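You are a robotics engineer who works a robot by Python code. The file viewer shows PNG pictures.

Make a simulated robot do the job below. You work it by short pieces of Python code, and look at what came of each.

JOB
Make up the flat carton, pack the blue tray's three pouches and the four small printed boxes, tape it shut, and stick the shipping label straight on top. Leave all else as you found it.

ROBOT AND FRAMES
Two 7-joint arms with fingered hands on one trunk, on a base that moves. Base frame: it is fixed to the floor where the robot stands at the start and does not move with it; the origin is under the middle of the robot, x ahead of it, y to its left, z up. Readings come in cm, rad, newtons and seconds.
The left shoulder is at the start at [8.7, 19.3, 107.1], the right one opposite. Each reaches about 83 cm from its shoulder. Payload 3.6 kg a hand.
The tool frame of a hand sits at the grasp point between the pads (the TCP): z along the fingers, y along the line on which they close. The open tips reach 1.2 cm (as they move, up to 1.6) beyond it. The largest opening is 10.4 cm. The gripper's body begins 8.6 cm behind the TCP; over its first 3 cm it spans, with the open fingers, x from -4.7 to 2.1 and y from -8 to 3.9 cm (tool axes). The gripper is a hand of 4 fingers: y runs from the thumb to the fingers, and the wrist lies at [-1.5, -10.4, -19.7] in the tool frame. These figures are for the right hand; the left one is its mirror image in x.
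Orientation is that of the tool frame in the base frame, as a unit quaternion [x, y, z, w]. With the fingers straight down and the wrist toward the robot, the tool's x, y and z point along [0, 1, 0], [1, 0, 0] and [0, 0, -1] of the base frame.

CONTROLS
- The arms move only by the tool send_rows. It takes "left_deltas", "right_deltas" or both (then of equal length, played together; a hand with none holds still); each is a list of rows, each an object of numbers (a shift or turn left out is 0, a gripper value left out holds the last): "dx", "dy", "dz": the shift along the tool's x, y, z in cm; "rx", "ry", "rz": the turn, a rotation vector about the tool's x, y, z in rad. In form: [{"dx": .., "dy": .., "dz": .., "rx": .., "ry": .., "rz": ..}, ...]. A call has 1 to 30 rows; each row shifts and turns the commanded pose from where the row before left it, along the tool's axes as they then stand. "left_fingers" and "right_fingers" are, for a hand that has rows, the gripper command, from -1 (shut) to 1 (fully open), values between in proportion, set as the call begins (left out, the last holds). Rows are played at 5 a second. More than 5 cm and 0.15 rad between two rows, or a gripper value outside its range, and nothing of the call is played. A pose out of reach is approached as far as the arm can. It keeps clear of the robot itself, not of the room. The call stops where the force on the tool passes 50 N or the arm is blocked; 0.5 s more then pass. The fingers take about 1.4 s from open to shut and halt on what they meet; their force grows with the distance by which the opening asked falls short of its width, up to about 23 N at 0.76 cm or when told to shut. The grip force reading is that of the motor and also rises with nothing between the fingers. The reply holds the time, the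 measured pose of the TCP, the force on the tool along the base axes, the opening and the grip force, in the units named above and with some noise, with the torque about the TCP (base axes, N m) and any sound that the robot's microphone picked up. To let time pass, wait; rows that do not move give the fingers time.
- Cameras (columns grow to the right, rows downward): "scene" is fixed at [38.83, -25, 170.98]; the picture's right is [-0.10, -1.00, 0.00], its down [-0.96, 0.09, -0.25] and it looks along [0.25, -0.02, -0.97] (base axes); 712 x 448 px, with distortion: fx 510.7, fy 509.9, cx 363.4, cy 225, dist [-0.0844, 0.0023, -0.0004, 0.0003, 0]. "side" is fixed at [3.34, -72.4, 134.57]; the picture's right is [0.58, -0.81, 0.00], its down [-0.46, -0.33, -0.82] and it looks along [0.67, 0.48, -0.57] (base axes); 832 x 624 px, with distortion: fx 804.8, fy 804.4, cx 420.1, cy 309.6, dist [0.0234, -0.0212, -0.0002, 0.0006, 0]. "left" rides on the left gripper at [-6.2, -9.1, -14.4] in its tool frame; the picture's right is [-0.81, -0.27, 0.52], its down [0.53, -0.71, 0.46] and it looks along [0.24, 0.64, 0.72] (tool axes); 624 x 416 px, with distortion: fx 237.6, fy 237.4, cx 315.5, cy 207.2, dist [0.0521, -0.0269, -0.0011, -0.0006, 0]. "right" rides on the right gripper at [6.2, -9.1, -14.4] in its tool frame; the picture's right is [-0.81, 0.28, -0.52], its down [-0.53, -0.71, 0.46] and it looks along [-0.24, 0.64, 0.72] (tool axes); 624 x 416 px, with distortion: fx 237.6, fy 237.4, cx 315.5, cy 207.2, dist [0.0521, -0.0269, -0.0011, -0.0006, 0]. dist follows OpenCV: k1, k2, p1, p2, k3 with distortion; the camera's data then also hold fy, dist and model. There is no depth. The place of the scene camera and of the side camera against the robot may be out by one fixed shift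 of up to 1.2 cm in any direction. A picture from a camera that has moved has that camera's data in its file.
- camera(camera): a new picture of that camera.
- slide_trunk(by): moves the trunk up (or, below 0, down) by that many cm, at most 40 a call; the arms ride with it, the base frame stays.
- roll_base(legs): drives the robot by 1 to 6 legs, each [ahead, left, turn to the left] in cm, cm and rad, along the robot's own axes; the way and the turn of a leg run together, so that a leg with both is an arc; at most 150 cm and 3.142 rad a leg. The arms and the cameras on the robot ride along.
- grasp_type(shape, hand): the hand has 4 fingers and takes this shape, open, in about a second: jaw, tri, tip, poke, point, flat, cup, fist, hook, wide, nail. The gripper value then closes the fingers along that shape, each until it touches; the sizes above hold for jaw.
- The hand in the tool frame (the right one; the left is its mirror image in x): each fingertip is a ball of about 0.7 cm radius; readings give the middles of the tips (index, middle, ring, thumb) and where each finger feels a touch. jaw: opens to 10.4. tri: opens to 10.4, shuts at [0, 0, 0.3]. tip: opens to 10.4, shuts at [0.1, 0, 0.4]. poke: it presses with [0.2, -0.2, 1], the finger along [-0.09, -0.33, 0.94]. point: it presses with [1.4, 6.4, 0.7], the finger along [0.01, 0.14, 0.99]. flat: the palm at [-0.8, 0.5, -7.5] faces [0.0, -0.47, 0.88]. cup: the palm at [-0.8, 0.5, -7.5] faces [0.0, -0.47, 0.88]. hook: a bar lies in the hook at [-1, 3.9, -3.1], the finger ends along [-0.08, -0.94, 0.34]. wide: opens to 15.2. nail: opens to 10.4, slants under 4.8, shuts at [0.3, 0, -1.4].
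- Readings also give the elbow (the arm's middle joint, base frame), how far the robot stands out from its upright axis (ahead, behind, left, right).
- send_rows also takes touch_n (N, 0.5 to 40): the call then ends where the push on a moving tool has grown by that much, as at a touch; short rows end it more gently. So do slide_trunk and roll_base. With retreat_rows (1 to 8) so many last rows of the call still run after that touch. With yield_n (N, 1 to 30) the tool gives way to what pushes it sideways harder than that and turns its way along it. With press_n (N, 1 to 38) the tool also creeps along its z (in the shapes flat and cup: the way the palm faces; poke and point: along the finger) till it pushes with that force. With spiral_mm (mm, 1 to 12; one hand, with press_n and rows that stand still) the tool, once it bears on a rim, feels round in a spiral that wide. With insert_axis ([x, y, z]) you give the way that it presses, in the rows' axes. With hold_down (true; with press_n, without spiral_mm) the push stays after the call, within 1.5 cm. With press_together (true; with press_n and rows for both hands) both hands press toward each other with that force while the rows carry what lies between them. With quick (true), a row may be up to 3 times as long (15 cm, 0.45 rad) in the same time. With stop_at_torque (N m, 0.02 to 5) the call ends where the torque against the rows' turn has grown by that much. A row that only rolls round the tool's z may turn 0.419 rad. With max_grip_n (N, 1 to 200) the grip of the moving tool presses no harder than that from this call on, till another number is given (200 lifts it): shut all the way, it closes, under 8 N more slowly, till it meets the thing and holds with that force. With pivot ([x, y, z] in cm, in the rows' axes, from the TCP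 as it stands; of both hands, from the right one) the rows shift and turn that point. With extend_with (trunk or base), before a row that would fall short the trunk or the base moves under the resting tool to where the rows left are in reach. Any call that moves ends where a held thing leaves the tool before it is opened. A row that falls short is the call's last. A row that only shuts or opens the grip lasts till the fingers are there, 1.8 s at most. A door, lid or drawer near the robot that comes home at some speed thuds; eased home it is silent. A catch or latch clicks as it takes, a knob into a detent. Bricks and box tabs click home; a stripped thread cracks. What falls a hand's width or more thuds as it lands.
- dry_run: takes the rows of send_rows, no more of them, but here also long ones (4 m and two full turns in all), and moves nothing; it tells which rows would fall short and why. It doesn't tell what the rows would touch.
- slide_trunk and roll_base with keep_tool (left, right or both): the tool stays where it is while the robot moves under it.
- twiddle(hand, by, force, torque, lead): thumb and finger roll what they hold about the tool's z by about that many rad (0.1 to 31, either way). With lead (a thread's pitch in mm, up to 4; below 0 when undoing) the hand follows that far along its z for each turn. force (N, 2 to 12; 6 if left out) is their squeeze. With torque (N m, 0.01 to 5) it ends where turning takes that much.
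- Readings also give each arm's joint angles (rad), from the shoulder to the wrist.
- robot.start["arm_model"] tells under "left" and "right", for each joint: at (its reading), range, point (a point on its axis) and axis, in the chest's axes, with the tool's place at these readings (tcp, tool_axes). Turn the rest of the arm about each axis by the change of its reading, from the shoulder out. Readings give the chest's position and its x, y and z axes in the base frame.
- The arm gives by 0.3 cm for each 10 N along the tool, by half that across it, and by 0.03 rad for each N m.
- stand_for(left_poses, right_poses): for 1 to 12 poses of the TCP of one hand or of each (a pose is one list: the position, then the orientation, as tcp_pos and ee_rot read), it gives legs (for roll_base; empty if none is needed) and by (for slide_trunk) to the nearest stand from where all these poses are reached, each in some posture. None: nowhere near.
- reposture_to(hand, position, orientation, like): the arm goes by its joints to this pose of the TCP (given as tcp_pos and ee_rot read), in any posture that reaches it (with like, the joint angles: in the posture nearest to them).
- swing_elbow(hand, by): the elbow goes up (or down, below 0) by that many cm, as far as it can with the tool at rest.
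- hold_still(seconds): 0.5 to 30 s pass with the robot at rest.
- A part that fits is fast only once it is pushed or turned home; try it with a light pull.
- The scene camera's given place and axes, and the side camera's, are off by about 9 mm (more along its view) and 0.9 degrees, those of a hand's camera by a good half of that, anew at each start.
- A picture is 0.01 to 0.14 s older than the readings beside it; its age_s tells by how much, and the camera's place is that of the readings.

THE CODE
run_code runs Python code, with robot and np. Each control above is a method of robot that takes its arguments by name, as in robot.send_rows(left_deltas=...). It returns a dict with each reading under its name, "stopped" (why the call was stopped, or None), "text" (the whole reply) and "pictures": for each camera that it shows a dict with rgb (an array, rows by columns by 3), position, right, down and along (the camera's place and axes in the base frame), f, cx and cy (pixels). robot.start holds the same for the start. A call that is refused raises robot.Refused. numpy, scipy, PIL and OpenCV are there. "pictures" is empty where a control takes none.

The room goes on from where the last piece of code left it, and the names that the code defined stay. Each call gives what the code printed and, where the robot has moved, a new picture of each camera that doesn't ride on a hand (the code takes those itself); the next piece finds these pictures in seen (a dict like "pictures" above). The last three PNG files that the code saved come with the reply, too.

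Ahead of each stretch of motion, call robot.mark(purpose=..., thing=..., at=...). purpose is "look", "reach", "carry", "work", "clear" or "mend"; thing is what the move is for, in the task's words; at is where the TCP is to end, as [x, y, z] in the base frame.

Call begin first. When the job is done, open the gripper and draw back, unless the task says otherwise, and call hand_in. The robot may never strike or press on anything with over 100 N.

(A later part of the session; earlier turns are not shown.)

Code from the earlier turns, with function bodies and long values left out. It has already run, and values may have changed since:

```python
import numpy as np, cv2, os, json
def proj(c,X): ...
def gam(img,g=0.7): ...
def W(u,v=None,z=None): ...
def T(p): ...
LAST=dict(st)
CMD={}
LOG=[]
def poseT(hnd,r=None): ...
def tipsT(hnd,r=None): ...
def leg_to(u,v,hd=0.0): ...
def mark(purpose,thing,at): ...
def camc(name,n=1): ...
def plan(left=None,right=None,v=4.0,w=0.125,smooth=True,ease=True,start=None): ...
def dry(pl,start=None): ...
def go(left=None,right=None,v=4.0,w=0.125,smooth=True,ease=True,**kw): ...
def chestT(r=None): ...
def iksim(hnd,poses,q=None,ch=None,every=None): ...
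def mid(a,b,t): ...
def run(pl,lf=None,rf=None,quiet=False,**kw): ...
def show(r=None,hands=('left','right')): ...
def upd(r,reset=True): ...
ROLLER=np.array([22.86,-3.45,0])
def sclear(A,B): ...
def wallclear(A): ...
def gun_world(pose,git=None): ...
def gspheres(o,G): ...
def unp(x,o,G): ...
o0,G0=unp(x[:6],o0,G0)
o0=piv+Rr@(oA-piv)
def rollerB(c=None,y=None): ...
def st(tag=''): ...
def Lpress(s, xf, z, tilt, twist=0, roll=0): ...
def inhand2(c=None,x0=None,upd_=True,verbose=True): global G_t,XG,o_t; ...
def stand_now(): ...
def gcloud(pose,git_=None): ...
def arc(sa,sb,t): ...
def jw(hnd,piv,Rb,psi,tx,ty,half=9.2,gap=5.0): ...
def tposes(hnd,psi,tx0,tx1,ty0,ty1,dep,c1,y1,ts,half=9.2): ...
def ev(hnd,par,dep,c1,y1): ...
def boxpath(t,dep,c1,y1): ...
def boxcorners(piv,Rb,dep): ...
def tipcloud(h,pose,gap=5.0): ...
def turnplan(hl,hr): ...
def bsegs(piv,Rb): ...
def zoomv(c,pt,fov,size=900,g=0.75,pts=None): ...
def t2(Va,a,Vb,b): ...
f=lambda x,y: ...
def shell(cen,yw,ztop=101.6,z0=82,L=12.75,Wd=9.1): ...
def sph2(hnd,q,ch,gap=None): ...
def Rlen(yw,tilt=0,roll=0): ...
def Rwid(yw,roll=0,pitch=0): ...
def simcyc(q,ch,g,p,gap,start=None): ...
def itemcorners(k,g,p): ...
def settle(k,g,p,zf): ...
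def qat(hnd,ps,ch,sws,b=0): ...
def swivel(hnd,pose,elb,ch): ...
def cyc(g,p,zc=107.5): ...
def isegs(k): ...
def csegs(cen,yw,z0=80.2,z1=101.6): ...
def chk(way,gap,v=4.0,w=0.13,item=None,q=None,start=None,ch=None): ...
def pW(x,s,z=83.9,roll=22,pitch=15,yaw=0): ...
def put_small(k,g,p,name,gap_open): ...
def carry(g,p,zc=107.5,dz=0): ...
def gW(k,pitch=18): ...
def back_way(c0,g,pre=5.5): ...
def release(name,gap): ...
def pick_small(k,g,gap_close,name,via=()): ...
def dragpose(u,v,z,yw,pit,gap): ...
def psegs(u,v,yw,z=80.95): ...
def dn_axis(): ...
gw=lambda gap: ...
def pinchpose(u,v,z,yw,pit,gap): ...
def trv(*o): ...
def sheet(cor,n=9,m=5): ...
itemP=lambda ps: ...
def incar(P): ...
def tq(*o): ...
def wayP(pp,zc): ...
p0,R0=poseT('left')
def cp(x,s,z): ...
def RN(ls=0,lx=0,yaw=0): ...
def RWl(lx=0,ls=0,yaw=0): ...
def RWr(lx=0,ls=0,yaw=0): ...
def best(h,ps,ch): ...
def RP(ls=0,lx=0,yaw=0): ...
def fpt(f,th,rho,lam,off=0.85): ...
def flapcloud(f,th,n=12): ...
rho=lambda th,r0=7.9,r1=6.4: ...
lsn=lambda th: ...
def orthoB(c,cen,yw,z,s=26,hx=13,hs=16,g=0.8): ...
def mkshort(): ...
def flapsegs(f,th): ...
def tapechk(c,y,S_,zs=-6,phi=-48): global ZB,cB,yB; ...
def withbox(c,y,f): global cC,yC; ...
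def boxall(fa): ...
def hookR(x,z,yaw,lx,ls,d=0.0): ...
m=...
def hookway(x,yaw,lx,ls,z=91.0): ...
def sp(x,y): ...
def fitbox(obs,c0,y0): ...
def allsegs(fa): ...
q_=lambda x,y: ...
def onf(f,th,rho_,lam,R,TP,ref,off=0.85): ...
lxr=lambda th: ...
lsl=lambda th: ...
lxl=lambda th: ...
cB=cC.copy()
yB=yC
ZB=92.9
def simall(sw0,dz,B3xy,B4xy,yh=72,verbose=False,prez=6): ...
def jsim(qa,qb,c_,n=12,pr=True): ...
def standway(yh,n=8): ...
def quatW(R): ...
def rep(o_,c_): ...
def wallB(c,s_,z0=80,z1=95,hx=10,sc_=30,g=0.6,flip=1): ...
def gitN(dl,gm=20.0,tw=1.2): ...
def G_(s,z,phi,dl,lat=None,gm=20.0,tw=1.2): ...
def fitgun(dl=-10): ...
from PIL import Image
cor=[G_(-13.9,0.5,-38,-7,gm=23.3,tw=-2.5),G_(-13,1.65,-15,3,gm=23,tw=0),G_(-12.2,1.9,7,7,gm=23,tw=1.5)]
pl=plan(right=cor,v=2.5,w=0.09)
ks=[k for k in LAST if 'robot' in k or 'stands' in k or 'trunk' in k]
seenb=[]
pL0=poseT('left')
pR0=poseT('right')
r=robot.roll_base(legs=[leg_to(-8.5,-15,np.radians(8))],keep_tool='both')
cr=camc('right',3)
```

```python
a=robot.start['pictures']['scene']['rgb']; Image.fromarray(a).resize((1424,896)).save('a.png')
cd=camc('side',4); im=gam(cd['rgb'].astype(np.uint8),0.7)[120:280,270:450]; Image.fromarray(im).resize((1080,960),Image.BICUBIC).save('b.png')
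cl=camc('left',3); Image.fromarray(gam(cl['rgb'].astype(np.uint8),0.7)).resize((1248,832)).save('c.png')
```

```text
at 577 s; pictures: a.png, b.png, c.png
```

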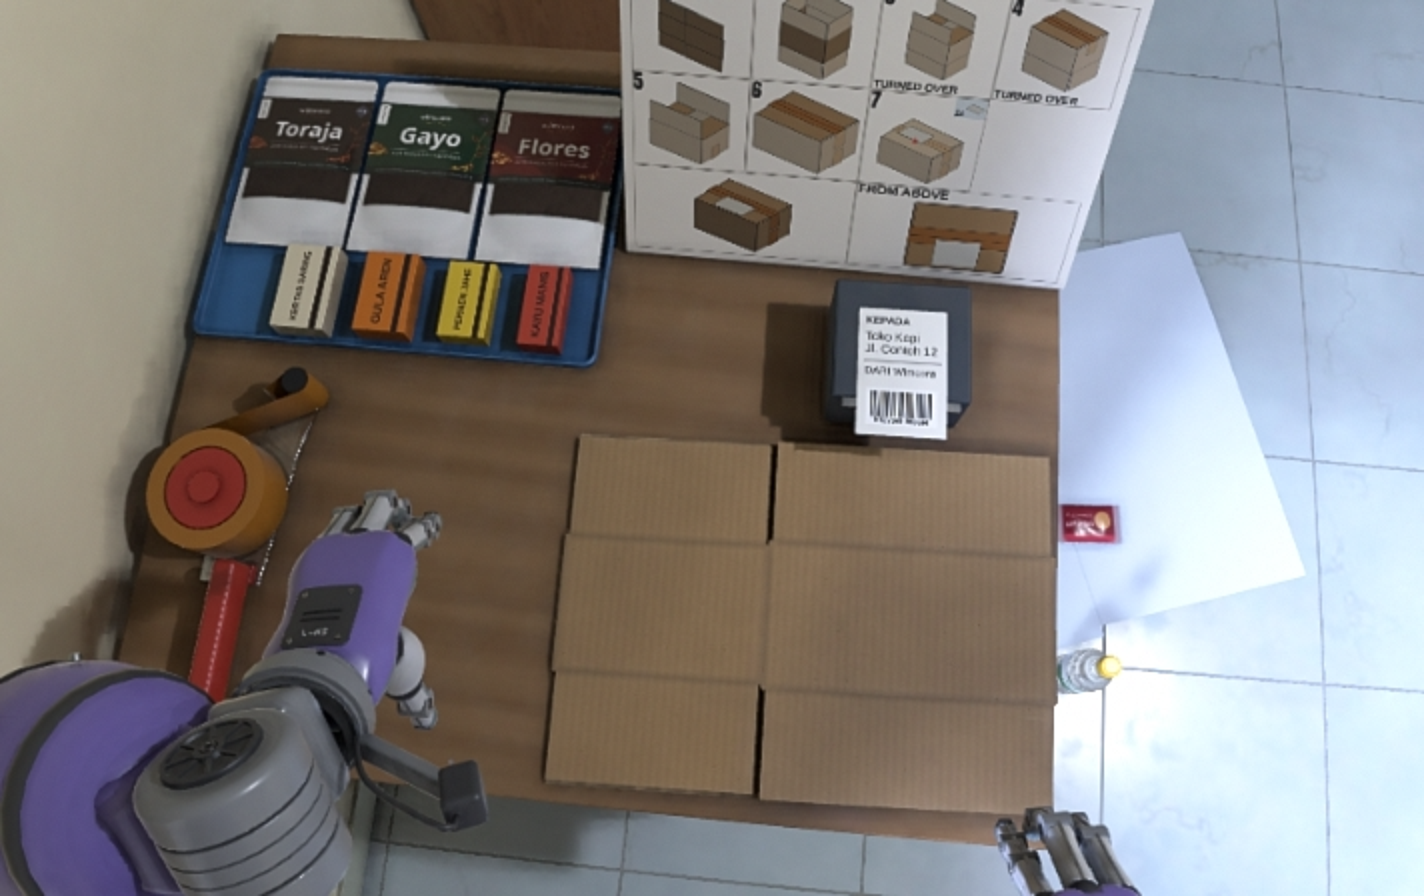

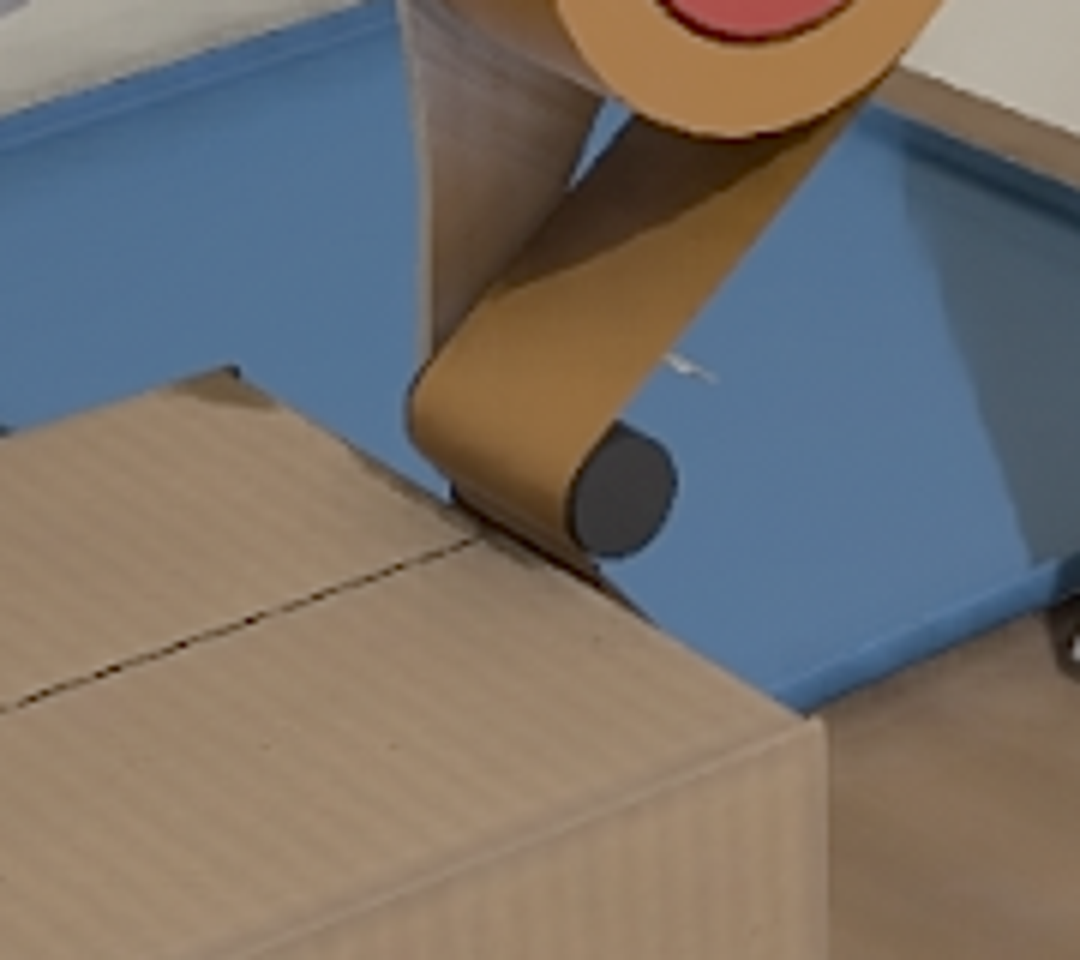

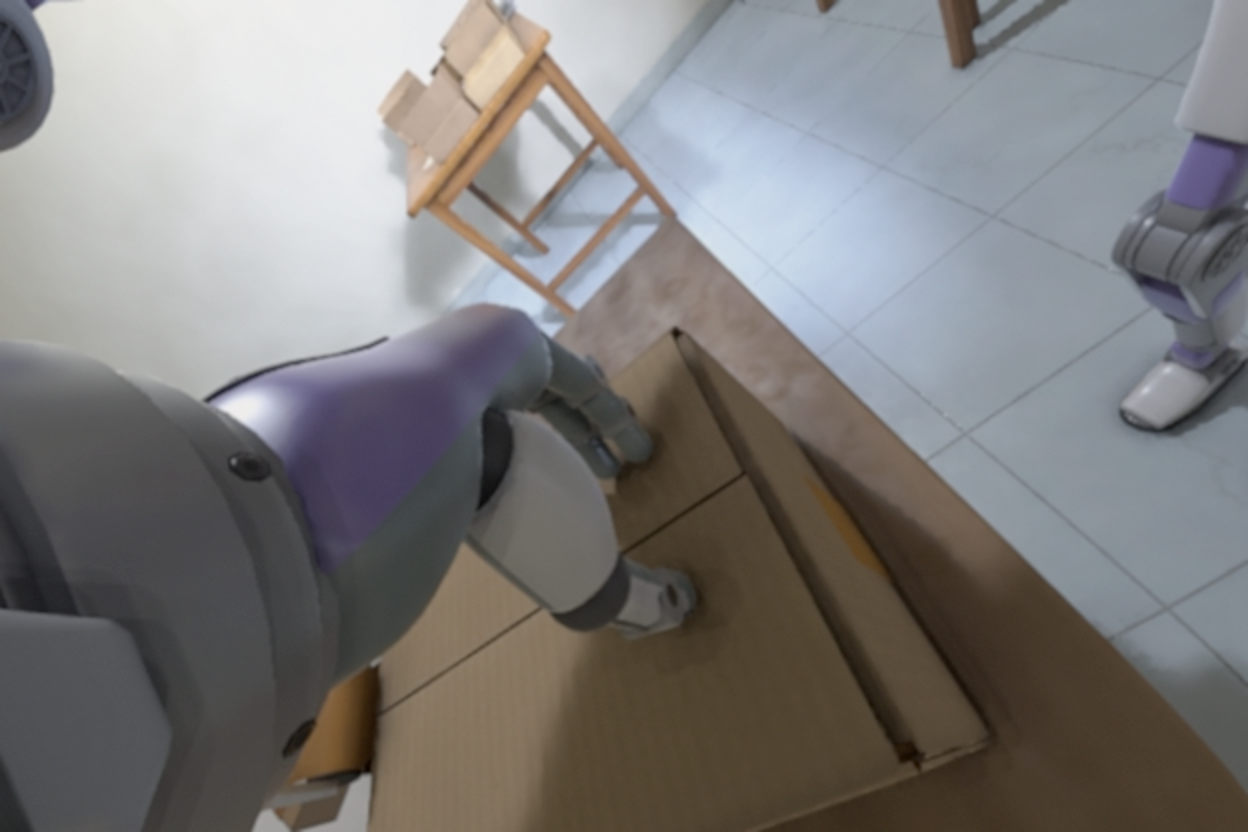

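```python
Image.fromarray(gam(cr['rgb'].astype(np.uint8),0.7)).resize((1248,832)).save('c.png')
o,G=gun_world(poseT('right'))
for dz in(-2.6,2.6):
    P_=o+G@(ROLLER+[0,0,dz]); print(dz,P_,proj(cd,W(P_[None])))
print('seen roller end', 270+622/6,120+490/6)
```

```text
-2.6 [67.26 -6.76 94.41] [[345.52 185.82]]
2.6 [ 66.73 -11.94  94.48] [[373.47 201.42]]
seen roller end 373.6666666666667 201.66666666666669
at 577 s; pictures: c.png
```

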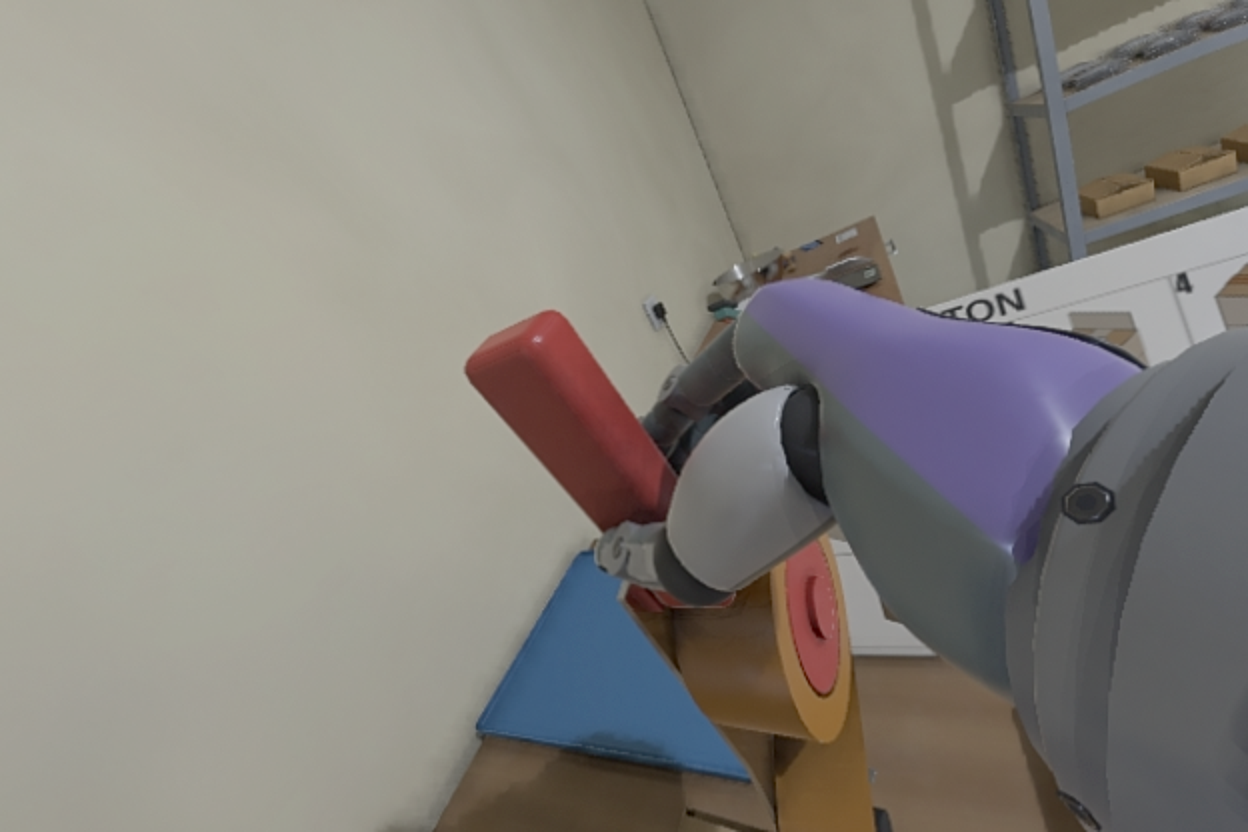

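```python
wp=[G_(-12.3,2.15,15,2,gm=22.5,tw=1),G_(-11.7,1.7,27,-9,gm=22.5,tw=-2)]
pl=plan(right=wp,v=2.5,w=0.07); r=dry(pl)
if 'every row is in reach' in r['text']:
    mark('work','tape along the top seam',wp[-1][0])
    r=run(pl); st()
    cr=camc('right',3); g=inhand2(c=cr,x0=np.r_[-0.5,0,0.3,np.radians([-2,22.5,-9])]); rollerB()
    cd=camc('side',3); im=gam(cd['rgb'].astype(np.uint8),0.7)[120:280,270:450]; Image.fromarray(im).resize((1080,960),Image.BICUBIC).save('b.png')
```

```text
every row is in reach
  off right [-0.03  0.03  0.54] 0.015
t 578.6 
R p [ 59.24  -8.32 115.52] y [ 0.94 -0.1   0.32] z [ 0.22  0.9  -0.37] F [-0.5 -0.3  5.6] M [-0.09 -0.22  0.03] gap 1.34 22.6 elb [ 26. -46. 116.] q [ 1.47  0.64 -1.16  1.49  0.52 -0.27  1.77] touch [[0.36, 0.61, 0.41], [-1.12, 0.79, 0.38], [-2.71, 1.01, -0.09], [-0.34, -1.51, 0.2]]
  > heard: rip
  > stops so far: 1, the hardest at 56 N
 t 578.6 FR(x,s,z) [-0.32  0.43  5.6 ] M about gz 22 FL [-0.2  0.7  2.5] touch [[0.36, 0.61, 0.41], [-1.12, 0.79, 0.38], [-2.71, 1.01, -0.09], [-0.34, -1.51, 0.2]] ['heard: rip']
in hand: shift [-0.83 -0.07  0.38] turn xyz [ 0.8 23.1 -4.9] med 0.021 n 52 34 roller in tool [-20.02  -1.81   8.35]
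roller x,s,z [ -0.1  -10.57   1.51] phi 23.3 axis yaw 1.9 tilt -0.1
at 579 s; pictures: scene, side, b.png
```

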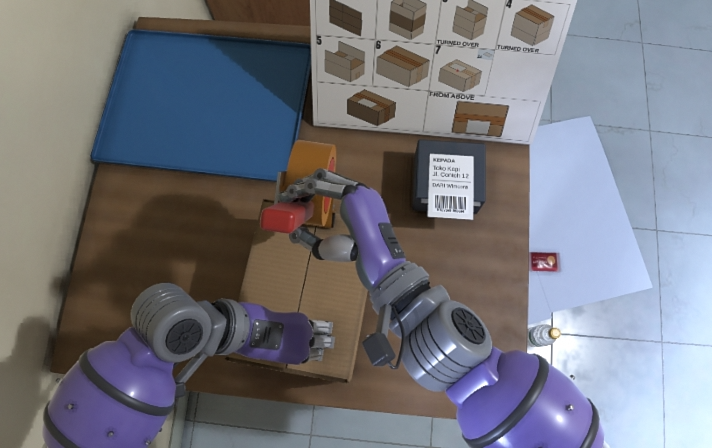

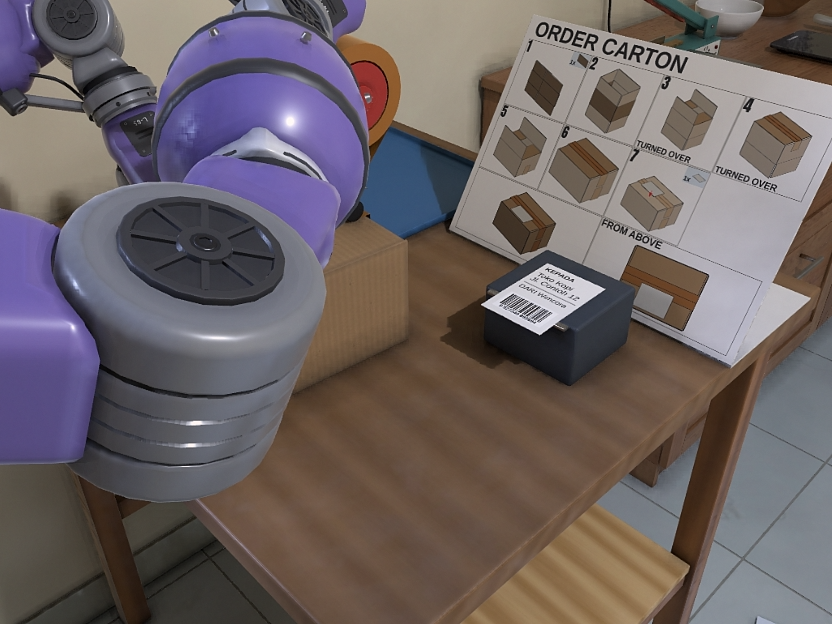

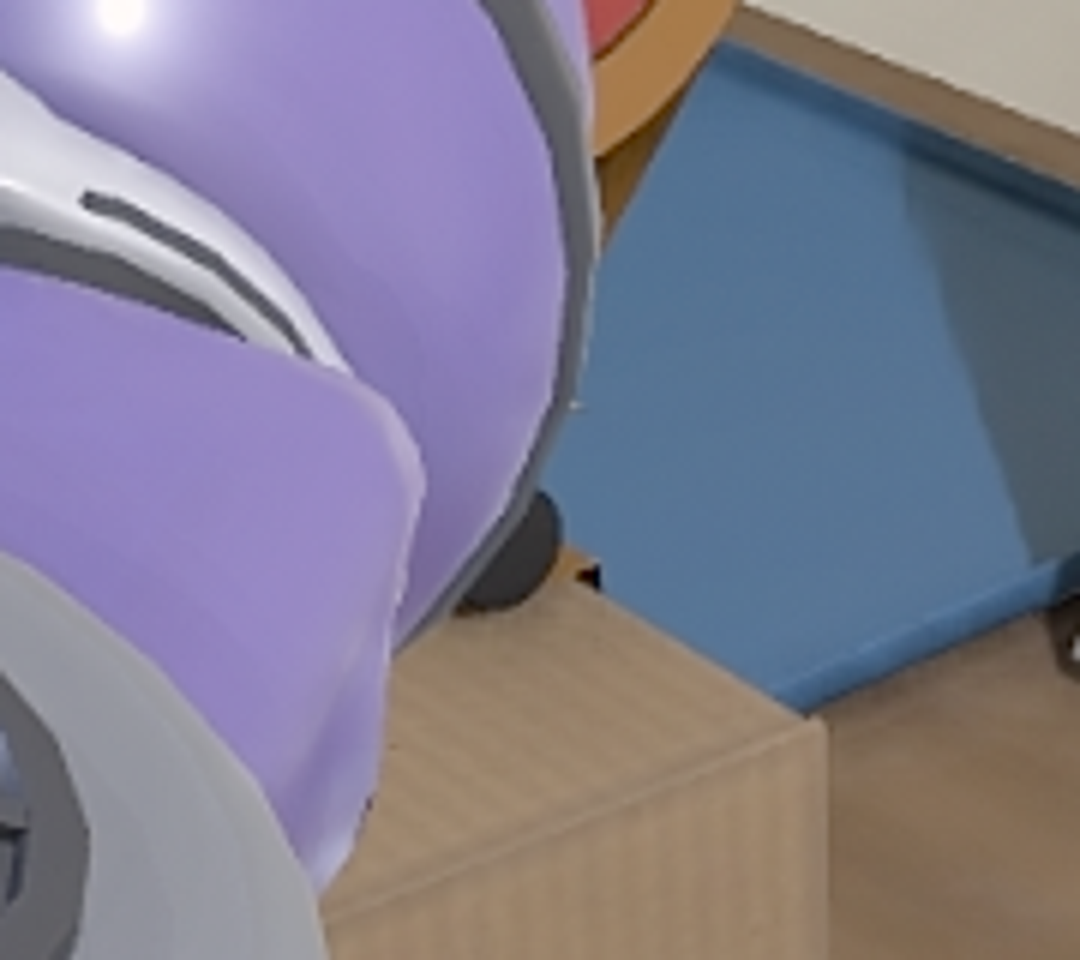

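```python
def gitN(dl,gm=20.0,tw=1.2): return unp(np.r_[GX,-0.07,0.37,np.radians([tw,gm,dl])],o0,G0)
GX=-0.8
ch=chestT(); SL=sph2('left',LAST['left_joint angles'],ch,5)
print('cmd equivalent', G_(-10.57,1.0,23.3,-4.9,gm=23,tw=0.8)[0], CMD['right'][0])
q=np.array(LAST['right_joint angles'])
for s_ in(-8,-6,-4,-2,0):
    Pp=G_(s_,0.9,26,-7,gm=23,tw=0); o=iksim('right',[Pp],q)[-1]; q=o[0]; SR=sph2('right',q,ch,1.3)
    oo,GG=Pp[0]+Pp[1]@gitN(-7,23,0)[0],Pp[1]@gitN(-7,23,0)[1]
    print(s_,q,'hand-hand',round(sclear(SR,SL),1),'gun-left',round(sclear(gspheres(oo,GG),SL),1))
```

```text
cmd equivalent [ 59.27  -8.21 114.98] [ 59.27  -8.34 114.98]
-8 [ 1.29  0.64 -1.    1.68  0.34 -0.42  1.82] hand-hand 7.3 gun-left 7.4
-6 [ 1.24  0.66 -0.96  1.77  0.29 -0.48  1.84] hand-hand 5.9 gun-left 5.7
-4 [ 1.2   0.67 -0.93  1.85  0.25 -0.53  1.86] hand-hand 4.7 gun-left 3.8
-2 [ 1.15  0.67 -0.91  1.93  0.21 -0.59  1.88] hand-hand 3.8 gun-left 1.8
0 [ 1.12  0.68 -0.9   2.01  0.17 -0.64  1.9 ] hand-hand 3.3 gun-left -0.1
at 579 s; pictures: none, as the robot has not moved
```

```python
wp=[G_(-4.7,0.95,26,-7,gm=23,tw=0)]
Lp=(CMD['left'][0]+[0,0,-0.15],CMD['left'][1])
pl=plan(left=[Lp],right=wp,v=0.8,w=0.05); r=dry(pl)
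if 'every row is in reach' in r['text']:
    mark('work','tape along the top seam',wp[-1][0])
    r=run(pl); st()
    cr=camc('right',3); g=inhand2(c=cr,x0=np.r_[-0.7,0,0.3,np.radians([0,23,-7])]); rollerB()
    cs=camc('scene',3); Image.fromarray(orthoB(cs,cB,yB,ZB)).save('a.png')
    cl=camc('left',3); Image.fromarray(gam(cl['rgb'].astype(np.uint8),0.7)).resize((1248,832)).save('c.png')
```

```text
every row is in reach
t 581.2 
L p [45.94 -7.27 94.23] y [-0.11 -0.99  0.01] z [ 0.12 -0.03 -0.99] F [-0.2  0.3  4.6] M [ 0.08  0.01 -0.03] gap 5.03 0.1 elb [ 20.  16. 114.] q [ 1.44  0.33 -1.11  1.11  1.63 -1.27 -1.26] touch [[-1.0, 3.4, 1.21], None, None, [-0.35, -3.68, 1.17]]
R p [ 52.49  -7.46 114.98] y [ 0.93 -0.13  0.35] z [ 0.26  0.89 -0.37] F [ 0.7 -0.5  2.2] M [-0.11 -0.41  0.03] gap 1.26 22.8 elb [ 23. -48. 111.] q [ 1.23  0.67 -0.96  1.83  0.23 -0.51  1.89] touch [[0.47, 0.66, 0.38], [-1.05, 0.89, 0.38], [-2.8, 1.07, -0.11], [-0.19, -1.47, 0.31]]
  > heard: rip, rip
  > stops so far: 1, the hardest at 56 N
 t 581.2 FR(x,s,z) [-0.42 -0.74  2.2 ] M about gz 42 FL [0.2 0.3 4.6] touch [[0.47, 0.66, 0.38], [-1.05, 0.89, 0.38], [-2.8, 1.07, -0.11], [-0.19, -1.47, 0.31]] ['heard: rip, rip']
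in hand: shift [-0.89  0.03  0.58] turn xyz [-1.4 22.9 -9. ] med 0.018 n 53 27 roller in tool [-20.14  -0.13   8.56]
roller x,s,z [-0.1  -5.94  1.51] phi 29.2 axis yaw -1.0 tilt -0.3
at 581 s; pictures: scene, side, a.png, c.png
```

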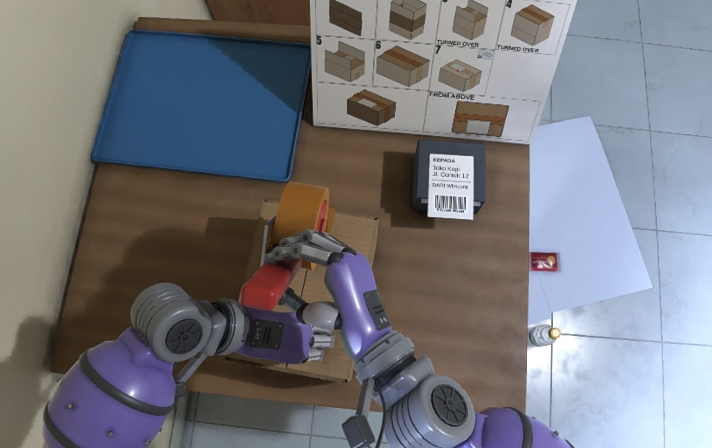

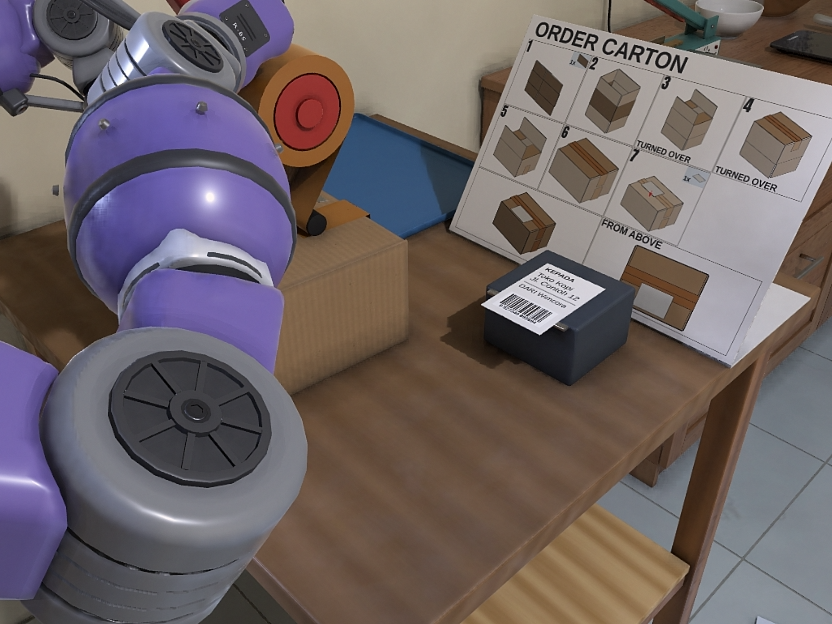

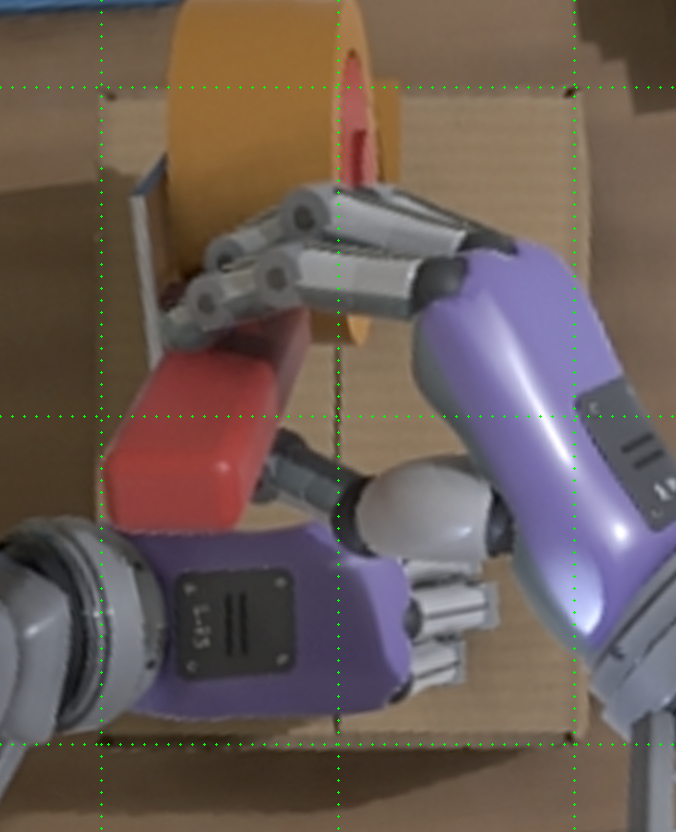

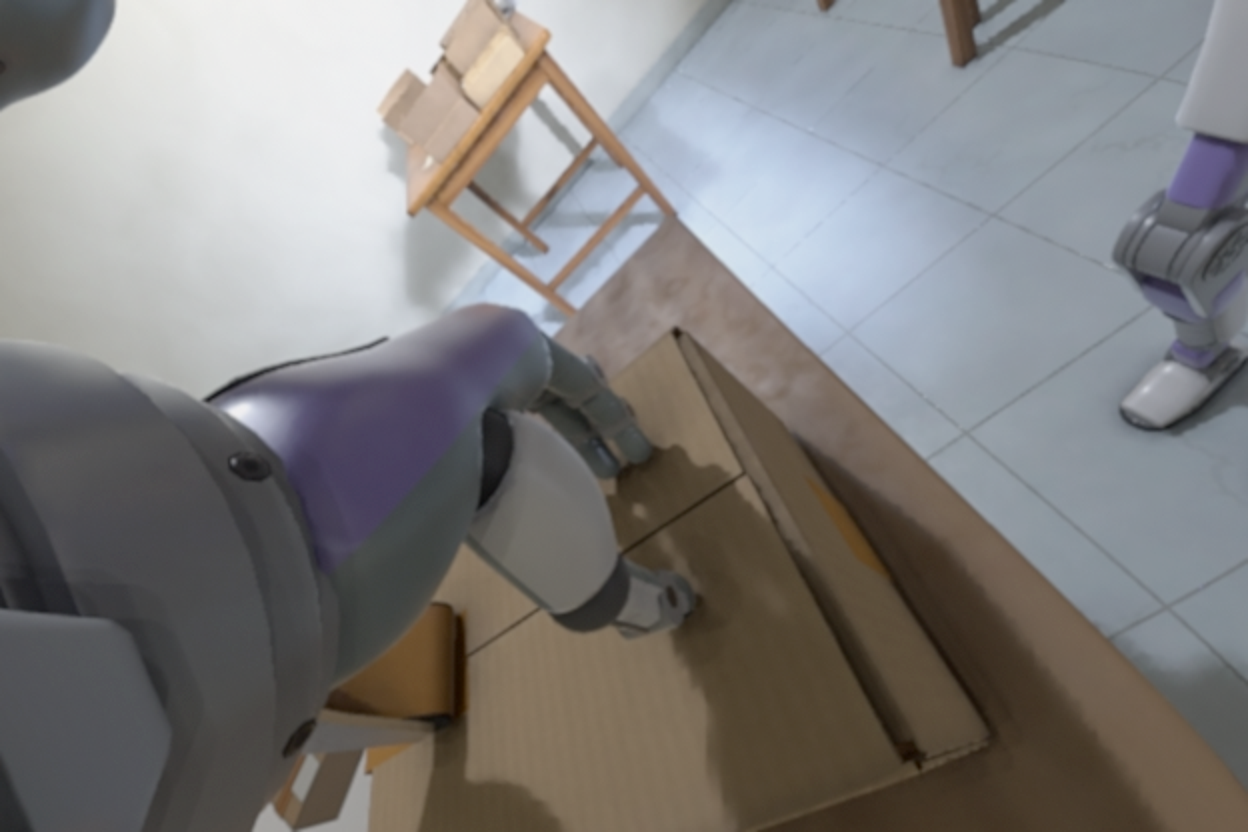

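```python
last=None
for i,l in enumerate(LOG):
    t=l.get('clock',0)
    hs=[x for x in l.get('text','').split('\n') if 'heard' in x]
    if t<330 and t>200 and ('right_finger_gap' in l) and l['right_finger_gap']<2 and l['right_finger_gap']>0.8:
        p,R=poseT('left',l); pr,Rr=poseT('right',l)
        print(i,t,'L',p.round(1),R[:,2].round(2),l['left_finger_gap'],T(l['left_force']).round(1),[k is not None for k in (l.get('left_touch') or [])],'R',pr.round(1),T(l['right_force']).round(1),hs)
```

```text
89 200.9 L [ 38.4   9.5 142.8] [-0.25 -0.76  0.6 ] 9.62 [0.3 0.7 0.1] [] R [39.2 21.9 99.8] [-0.7 -0.1 -1.7] []
90 204.8 L [ 38.4   9.5 142.8] [-0.25 -0.76  0.6 ] 9.62 [0.1 1.1 0.2] [] R [ 66.8   1.2 132. ] [-0.4 -0.7 -3.7] []
91 207.7 L [ 42.2  -9.1 142.9] [-0.19 -0.78  0.6 ] 9.62 [-0.5 -0.1  0.3] [] R [ 71.2 -14.7 132.2] [ 0.2  0.1 -3.7] []
92 208.6 L [ 42.2  -9.1 142.9] [-0.19 -0.78  0.6 ] 9.99 [-0.4 -0.6 -1.3] [] R [ 71.2 -14.7 132.2] [ 0.4  0.2 -4.4] []
93 213.1 L [ 46.7  -8.4 108. ] [ 0.13 -0.04 -0.99] 9.81 [ 0.5 -0.1  0. ] [] R [ 79.2 -18.5 115.6] [ 0.2  0.1 -4. ] []
94 214.0 L [ 46.7  -8.5 105.6] [ 0.13 -0.04 -0.99] 9.81 [0.8 0.7 3.2] [True, False, False, True] R [ 79.2 -18.5 115.6] [ 0.1  0.4 -4.3] []
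95 216.3 L [ 46.7  -8.4 103.2] [ 0.12 -0.04 -0.99] 5.73 [ 0.5 -0.9 12.9] [True, False, False, True] R [ 79.  -18.5 115.5] [-0.8 -0.8 -3.7] []
96 219.1 L [ 46.9  -8.6 103.1] [ 0.12 -0.05 -0.99] 6.66 [ 0.3  0.1 16.5] [True, False, False, True] R [ 75.4 -17.2 114.6] [ 0.7  0.5 -4.1] []
97 221.0 L [ 46.9  -8.6 103.1] [ 0.12 -0.05 -0.99] 6.7 [-0.8  0.3 16.4] [True, False, False, True] R [ 75.4 -17.3 114.9] [ 0.9 -1.4 -4.6] []
98 223.1 L [ 46.9  -8.6 103.1] [ 0.12 -0.05 -0.99] 6.71 [-0.4  1.2 16. ] [True, False, False, True] R [ 75.4 -17.1 116.9] [ 1.7 -0.7 -5.1] []
99 225.4 L [ 46.9  -8.6 103.1] [ 0.12 -0.05 -0.99] 6.71 [-0.5  1.  15.7] [True, False, False, True] R [ 75.4 -17.7 115.2] [ 3.5 -1.4 -3.6] []
100 228.1 L [ 46.9  -8.6 103.1] [ 0.12 -0.05 -0.99] 6.73 [-0.4  0.7 16. ] [True, False, False, True] R [ 75.4 -17.4 116.7] [ 3.  -0.1 -3.5] []
101 231.5 L [ 46.9  -8.7 103.1] [ 0.12 -0.05 -0.99] 6.89 [ 0.6  0.7 17.2] [True, False, False, True] R [ 75.4 -17.4 116.6] [ 2.7 -0.7 -5.1] []
102 234.5 L [ 46.8  -8.6 103.4] [ 0.12 -0.05 -0.99] 7.03 [-0.5  0.   8.8] [True, False, False, True] R [ 85.9 -20.3 106. ] [ 3.2 -1.5 -3.6] []
103 236.4 L [ 46.8  -8.6 103. ] [ 0.12 -0.05 -0.99] 7.0 [-1.1  1.6 13. ] [True, False, False, True] R [ 85.2 -20.  105.6] [ 6.  -1.3 -3.4] ['heard: rip']
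104 238.3 L [ 46.8  -8.6 103. ] [ 0.12 -0.05 -0.99] 7.0 [-1.3  0.9 12.3] [True, False, False, True] R [ 85.2 -20.1 106.9] [ 2.8 -1.4 -3.9] []
105 240.6 L [ 46.7  -8.6 103. ] [ 0.12 -0.05 -0.99] 7.0 [-1.8  0.6 12.7] [True, False, False, True] R [ 85.  -19.9 109.8] [ 4.  -2.5 -6.2] ['heard: rip']
106 241.8 L [ 46.7  -8.6 103. ] [ 0.12 -0.05 -0.99] 7.0 [-0.7 -0.  13.6] [True, False, False, True] R [ 85.2 -20.  112.4] [ 4.6 -1.7 -4.8] ['heard: rip']
107 245.5 L [ 46.7  -8.6 103. ] [ 0.12 -0.05 -0.99] 7.0 [-0.3  0.5 12.3] [True, False, False, True] R [ 66.5 -14.4 124.7] [ 0.2  0.2 -3.8] []
108 250.6 L [ 46.8  -8.6 103. ] [ 0.12 -0.05 -0.99] 7.07 [-1.4  1.  10.8] [True, False, False, True] R [ 66.5 -14.4 124.7] [ 0.5 -0.1 -4. ] []
109 252.0 L [ 46.8  -8.6 103.1] [ 0.12 -0.05 -0.99] 7.07 [-1.   1.3  9.2] [True, False, False, True] R [ 59.6 -12.  122.7] [ 2.2 -2.  -2.9] []
110 253.1 L [ 46.8  -8.6 103. ] [ 0.12 -0.05 -0.99] 7.07 [0.2 0.7 7.5] [True, False, False, True] R [ 60.  -12.  123.4] [ 1.8 -0.5  0.1] ['heard: rip']
111 254.8 L [ 46.8  -8.6 103. ] [ 0.12 -0.05 -0.99] 7.08 [0.7 0.8 7.7] [True, False, False, True] R [ 54.9 -10.7 123.2] [0.2 0.1 4.6] ['heard: rip']
112 256.9 L [ 51.1   1.9 103.1] [ 0.13 -0.11 -0.99] 7.42 [-0.2  1.  -0.2] [] R [ 54.9 -10.8 123.5] [0.1 0.5 4.9] []
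113 258.8 L [ 51.1   2.  102.3] [ 0.13 -0.12 -0.98] 7.48 [ 0.5 -0.5  1.6] [True, False, False, False] R [ 55.  -10.8 123.6] [ 0.7 -0.3  2.6] ['heard: rip']
114 263.1 L [ 51.1   1.8 102.2] [ 0.13 -0.14 -0.98] 7.47 [-2.5  0.3 12. ] [True, False, False, False] R [ 30.7  -3.3 119.2] [ 0.3 -0.6  1.3] ['heard: rip, rip, rip']
115 267.8 L [ 51.1   1.8 102.2] [ 0.13 -0.14 -0.98] 7.48 [-1.2  1.3 12.6] [True, False, False, False] R [22.6 -0.9 97.9] [-1.6  0.1 -2. ] []
116 269.9 L [ 51.4   1.9 102.2] [ 0.13 -0.14 -0.98] 7.59 [ 1.3  0.1 12.1] [True, True, False, False] R [21.9 -0.6 93.5] [-0.1  0.1 -4.2] ['heard: rip, snap']
117 275.0 L [ 51.4   1.9 102.2] [ 0.13 -0.14 -0.98] 7.52 [ 2.6 -0.1 13.2] [True, False, False, False] R [ 27.6  -6.6 109.1] [ 1.2  0.7 -3.2] []
118 279.0 L [ 34.9   9.7 111.5] [-0.08 -0.46 -0.89] 7.54 [ 0.5 -0.7  0.9] [] R [ 52.8 -30.8 108.8] [-1.  -0.4 -4.2] []
119 281.0 L [ 63.3  -0.7 111.6] [-0.24 -0.4  -0.89] 7.54 [0.5 1.4 0.5] [] R [ 66.  -45.  108.6] [ 0.7  0.  -4. ] []
120 282.1 L [ 63.2  -0.7 108.1] [-0.23 -0.4  -0.89] 7.54 [-0.  -0.4 -0.3] [] R [ 66.  -44.9 105.2] [-0.4 -0.3 -4.5] []
121 288.1 L [ 63.1  -0.6 108. ] [-0.23 -0.4  -0.89] 7.54 [-0.2  0.1  0.1] [] R [ 41.4 -35.5  82.4] [1.6 0.  1.6] []
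at 581 s; pictures: none, as the robot has not moved
```

```python
ch=chestT(); qL=np.array(LAST['left_joint angles']); qR=np.array(LAST['right_joint angles'])
print('tips now',incar(tipsT('left')).round(2))
top=[(0,1.2,30,-9),(6,1.2,37,-10.5),(11.2,1.2,50,-12),(11.7,1.25,70,-12),(12.1,1.25,92,-11.5),(12.6,1.15,112,-10),(13.4,0.6,114,-6),(13.8,-0.4,114,-2),(13.8,-5.5,114,-2)]
P=[G_(*t,gm=23,tw=-2) for t in top]; pl2=plan(right=P,smooth=False); o2=iksim('right',pl2['right'],qR,ch,every=3); rep(o2,ch)
og,Gg=gitN(-9,23,-2)
for prm in[(5.5,7.4,9,30,4),(5.5,7.6,9,30,8),(4,7.6,9,30,8),(7,7.6,9,30,8),(5.5,7.6,5,20,8)]:
    Lp=Lpress(prm[0],prm[1],0.8,*prm[2:]); oL=iksim('left',[Lp],qL,ch)[-1]; SL=sph2('left',oL[0],ch,5)
    c1=min(sclear(sph2('right',k[0],ch,1.3),SL) for k in o2); c2=min(sclear(gspheres(p+R@og,R@Gg),SL) for p,R in pl2['right'])
    tp=(tipsT('left')-poseT('left')[0])@poseT('left')[1]
    print(prm,oL[0],'elb',oL[2].round(0),'wall %.1f'%wallclear(SL),'hh %.1f gun %.1f'%(c1,c2),'tips',incar(Lp[0]+tp@Lp[1].T).round(1).tolist())
```

```text
tips now [[-3.76  8.59 93.75]
 [-3.73  6.83 94.04]
 [-3.78  5.32 94.65]
 [ 2.79  7.98 93.83]]
r 0 [ 1.2   0.69 -0.95  1.9   0.21 -0.55  1.91] err 0.0 elb [ 22. -49. 111.] wr [ 36. -24. 117.]
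r 3 [ 0.91  0.69 -0.91  2.29 -0.14 -0.76  1.95] err 0.0 elb [ 17. -49. 106.] wr [ 25. -23. 115.]
r 6 [ 0.5   0.62 -0.97  2.44 -0.81 -0.67  1.94] err 0.0 elb [  7. -49. 100.] wr [ 14. -22. 108.]
r 9 [ 0.28  0.59 -1.03  2.17 -1.99 -0.57  2.63] err 0.0 elb [  1. -49.  98.] wr [ 10. -21.  97.]
r 12 [ 0.53  0.58 -1.4   1.76 -2.37 -1.04  2.75] err 0.0 elb [  7. -47.  99.] wr [ 11. -21.  87.]
r 15 [ 0.68  0.41 -1.61  1.24 -2.53 -1.43  2.68] err 0.0 elb [ 10. -42.  98.] wr [ 14. -22.  77.]
r 18 [ 0.68  0.14 -1.73  0.62 -2.52 -1.76  2.71] err 0.0 elb [  9. -34.  96.] wr [ 15. -22.  70.]
  err 0.0 m 0.08 j4 dq 0.48 body 4.3 tab 14.8 board 44.7 prn 33.2 [ 0.5  0.6 -1.   2.4 -0.8 -0.7  1.9] [ 0.7  0.1 -1.7  0.6 -2.5 -1.8  2.7]
(5.5, 7.4, 9, 30, 4) [ 1.32  0.57 -1.    1.2   1.62 -1.04 -1.01] elb [ 15.  23. 112.] wall 9.6 hh 12.5 gun 2.7 tips [[7.4, 5.5, 93.7], [8.3, 4.0, 93.9], [9.1, 2.7, 94.5], [13.4, 8.1, 93.0]]
(5.5, 7.6, 9, 30, 8) [ 1.3   0.56 -0.95  1.14  1.7  -1.06 -1.1 ] elb [ 15.  22. 112.] wall 9.9 hh 13.1 gun 3.4 tips [[7.6, 5.5, 93.7], [8.5, 4.0, 93.9], [9.3, 2.6, 94.4], [13.5, 8.1, 92.5]]
(4, 7.6, 9, 30, 8) [ 1.34  0.51 -0.95  1.04  1.71 -1.07 -1.15] elb [ 16.  21. 112.] wall 11.3 hh 13.1 gun 3.5 tips [[7.6, 4.0, 93.7], [8.5, 2.5, 93.9], [9.3, 1.1, 94.4], [13.5, 6.6, 92.5]]
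(7, 7.6, 9, 30, 8) [ 1.27  0.61 -0.95  1.23  1.7  -1.04 -1.06] elb [ 14.  24. 112.] wall 8.7 hh 12.9 gun 3.4 tips [[7.6, 7.0, 93.7], [8.5, 5.5, 93.9], [9.3, 4.1, 94.4], [13.5, 9.6, 92.5]]
(5.5, 7.6, 5, 20, 8) [ 1.41  0.44 -0.97  0.86  1.77 -1.26 -1.33] elb [ 18.  19. 114.] wall 13.0 hh 13.0 gun 3.4 tips [[7.6, 5.5, 93.7], [8.2, 3.8, 93.8], [8.8, 2.4, 94.3], [13.9, 7.1, 92.8]]
at 581 s; pictures: none, as the robot has not moved
```

```python
CMD['left']=poseT('left')
Lf=Lpress(5.5,7.6,0.8,9,30,7); La=Lpress(5.5,7.6,2.1,9,30,7)
p0,R0=poseT('left'); m=mid((p0,R0),La,0.55); m=(m[0]+[0,0,2.0],m[1])
wp=[(p0+[0,0.6,2.0],R0),m,La]
pl=plan(left=wp,v=3.0,w=0.11)
tp=(tipsT('left')-p0)@R0
for p,R in pl['left']: t_=incar(p+tp@R.T); print(t_[0].round(1),t_[3].round(1))
oL=iksim('left',pl['left']); SR=sph2('right',qR,ch,1.3); o,G=gun_world(poseT('right'))
print([ (round(sclear(sph2('left',k[0],ch,5),SR),1),round(sclear(sph2('left',k[0],ch,5),gspheres(o,G)),1)) for k in oL])
r=dry(pl)
```

```text
Traceback (most recent call last):
  File "code368", line 3, in <module>
    p0,R0=poseT('left'); m=mid((p0,R0),La,0.55); m=(m[0]+[0,0,2.0],m[1])
                           ~~~^^^^^^^^^^^^^^^^^
  File "code12", line 2, in mid
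    def mid(a,b,t): return Slerp([0,1],Rot.from_matrix([a,b]))(t).as_matrix()
                                       ~~~~~~~~~~~~~~~^^^^^^^
ValueError: setting an array element with a sequence. The requested array has an inhomogeneous shape after 3 dimensions. The detected shape was (2, 2, 3) + inhomogeneous part.
at 581 s; pictures: none, as the robot has not moved
```

```python
def midp(a,b,t): return (a[0]+t*(b[0]-a[0]),mid(a[1],b[1],t))
p0,R0=poseT('left'); m=midp((p0,R0),La,0.55); m=(m[0]+[0,0,1.8],m[1])
wp=[(p0+[0,0.8,1.8],R0),m,La]
pl=plan(left=wp,v=3.0,w=0.11)
tp=(tipsT('left')-p0)@R0
for p,R in pl['left']: t_=incar(p+tp@R.T); print(t_[0].round(1),t_[3].round(1))
oL=iksim('left',pl['left']); SR=sph2('right',qR,ch,1.3); o,G=gun_world(poseT('right'))
print([ (round(sclear(sph2('left',k[0],ch,5),SR),1),round(sclear(sph2('left',k[0],ch,5),gspheres(o,G)),1)) for k in oL])
r=dry(pl)
```

```text
[-3.4  8.6 95.1] [ 3.1  8.  95.2]
[-2.1  8.3 95.8] [ 4.4  8.2 95.7]
[-0.   7.6 96.1] [ 6.5  8.1 95.7]
[ 2.2  6.9 96.2] [ 8.7  8.1 95.7]
[ 4.5  6.3 96.1] [10.8  8.  95.3]
[ 6.7  5.7 95.4] [12.8  8.1 94.4]
[ 7.6  5.5 95. ] [13.6  8.1 93.9]
[(np.float64(4.8), np.float64(4.7)), (np.float64(5.9), np.float64(5.4)), (np.float64(7.3), np.float64(5.2)), (np.float64(8.7), np.float64(5.2)), (np.float64(9.9), np.float64(5.9)), (np.float64(11.9), np.float64(7.4)), (np.float64(12.7), np.float64(8.1))]
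every row is in reach
at 581 s; pictures: scene, side
```

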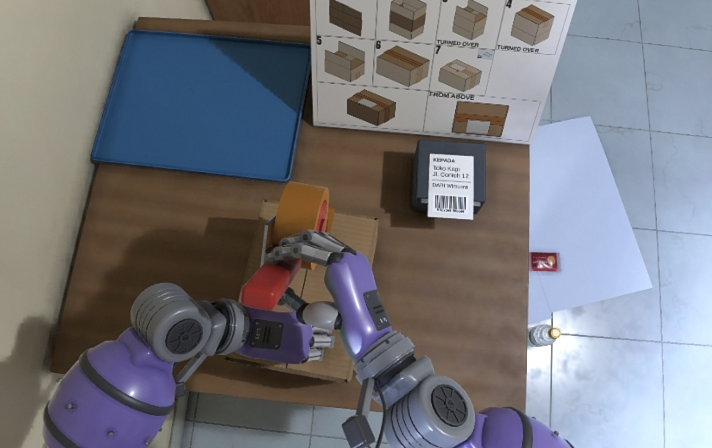

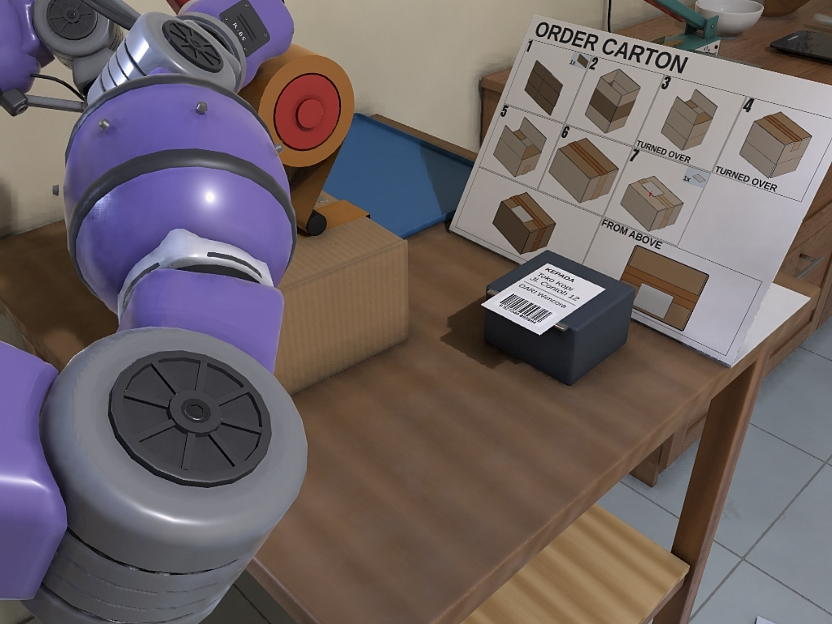

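```python
mark('reach','carton: steady it by the left flap',Lf[0])
r=run(pl,quiet=True)
Ld=Lpress(5.5,7.6,0.2,9,30,7)
r=go(left=[Ld],v=0.3,ease=False,touch_n=8); st()
print(incar(tipsT('left')).round(2))
```

```text
t 585.7 stopped: stopped in row 7 (left hand): the force on the tool changed by as much as was asked; the commanded pose now li
L p [48.52  3.74 93.46] y [ 0.38 -0.91  0.19] z [ 0.15 -0.15 -0.98] F [-0.4  0.4 -0.2] M [-0.01  0.01  0.04] gap 5.05 0.1 elb [ 15.  23. 112.] q [ 1.3   0.56 -0.95  1.16  1.69 -1.05 -1.09] touch 
  > stops so far: 1, the hardest at 56 N
 t 585.7 FR(x,s,z) [0.17 0.15 1.3 ] M about gz 23 FL [ 0.4  0.4 -0.2] touch [[0.58, 0.75, 0.43], [-1.12, 0.88, 0.41], [-2.91, 0.98, -0.03], [0.27, -1.43, 0.33]] []
[[ 7.66  5.58 93.65]
 [ 8.49  4.13 93.8 ]
 [ 9.26  2.81 94.33]
 [13.52  8.22 92.47]]
at 586 s; pictures: scene, side
```

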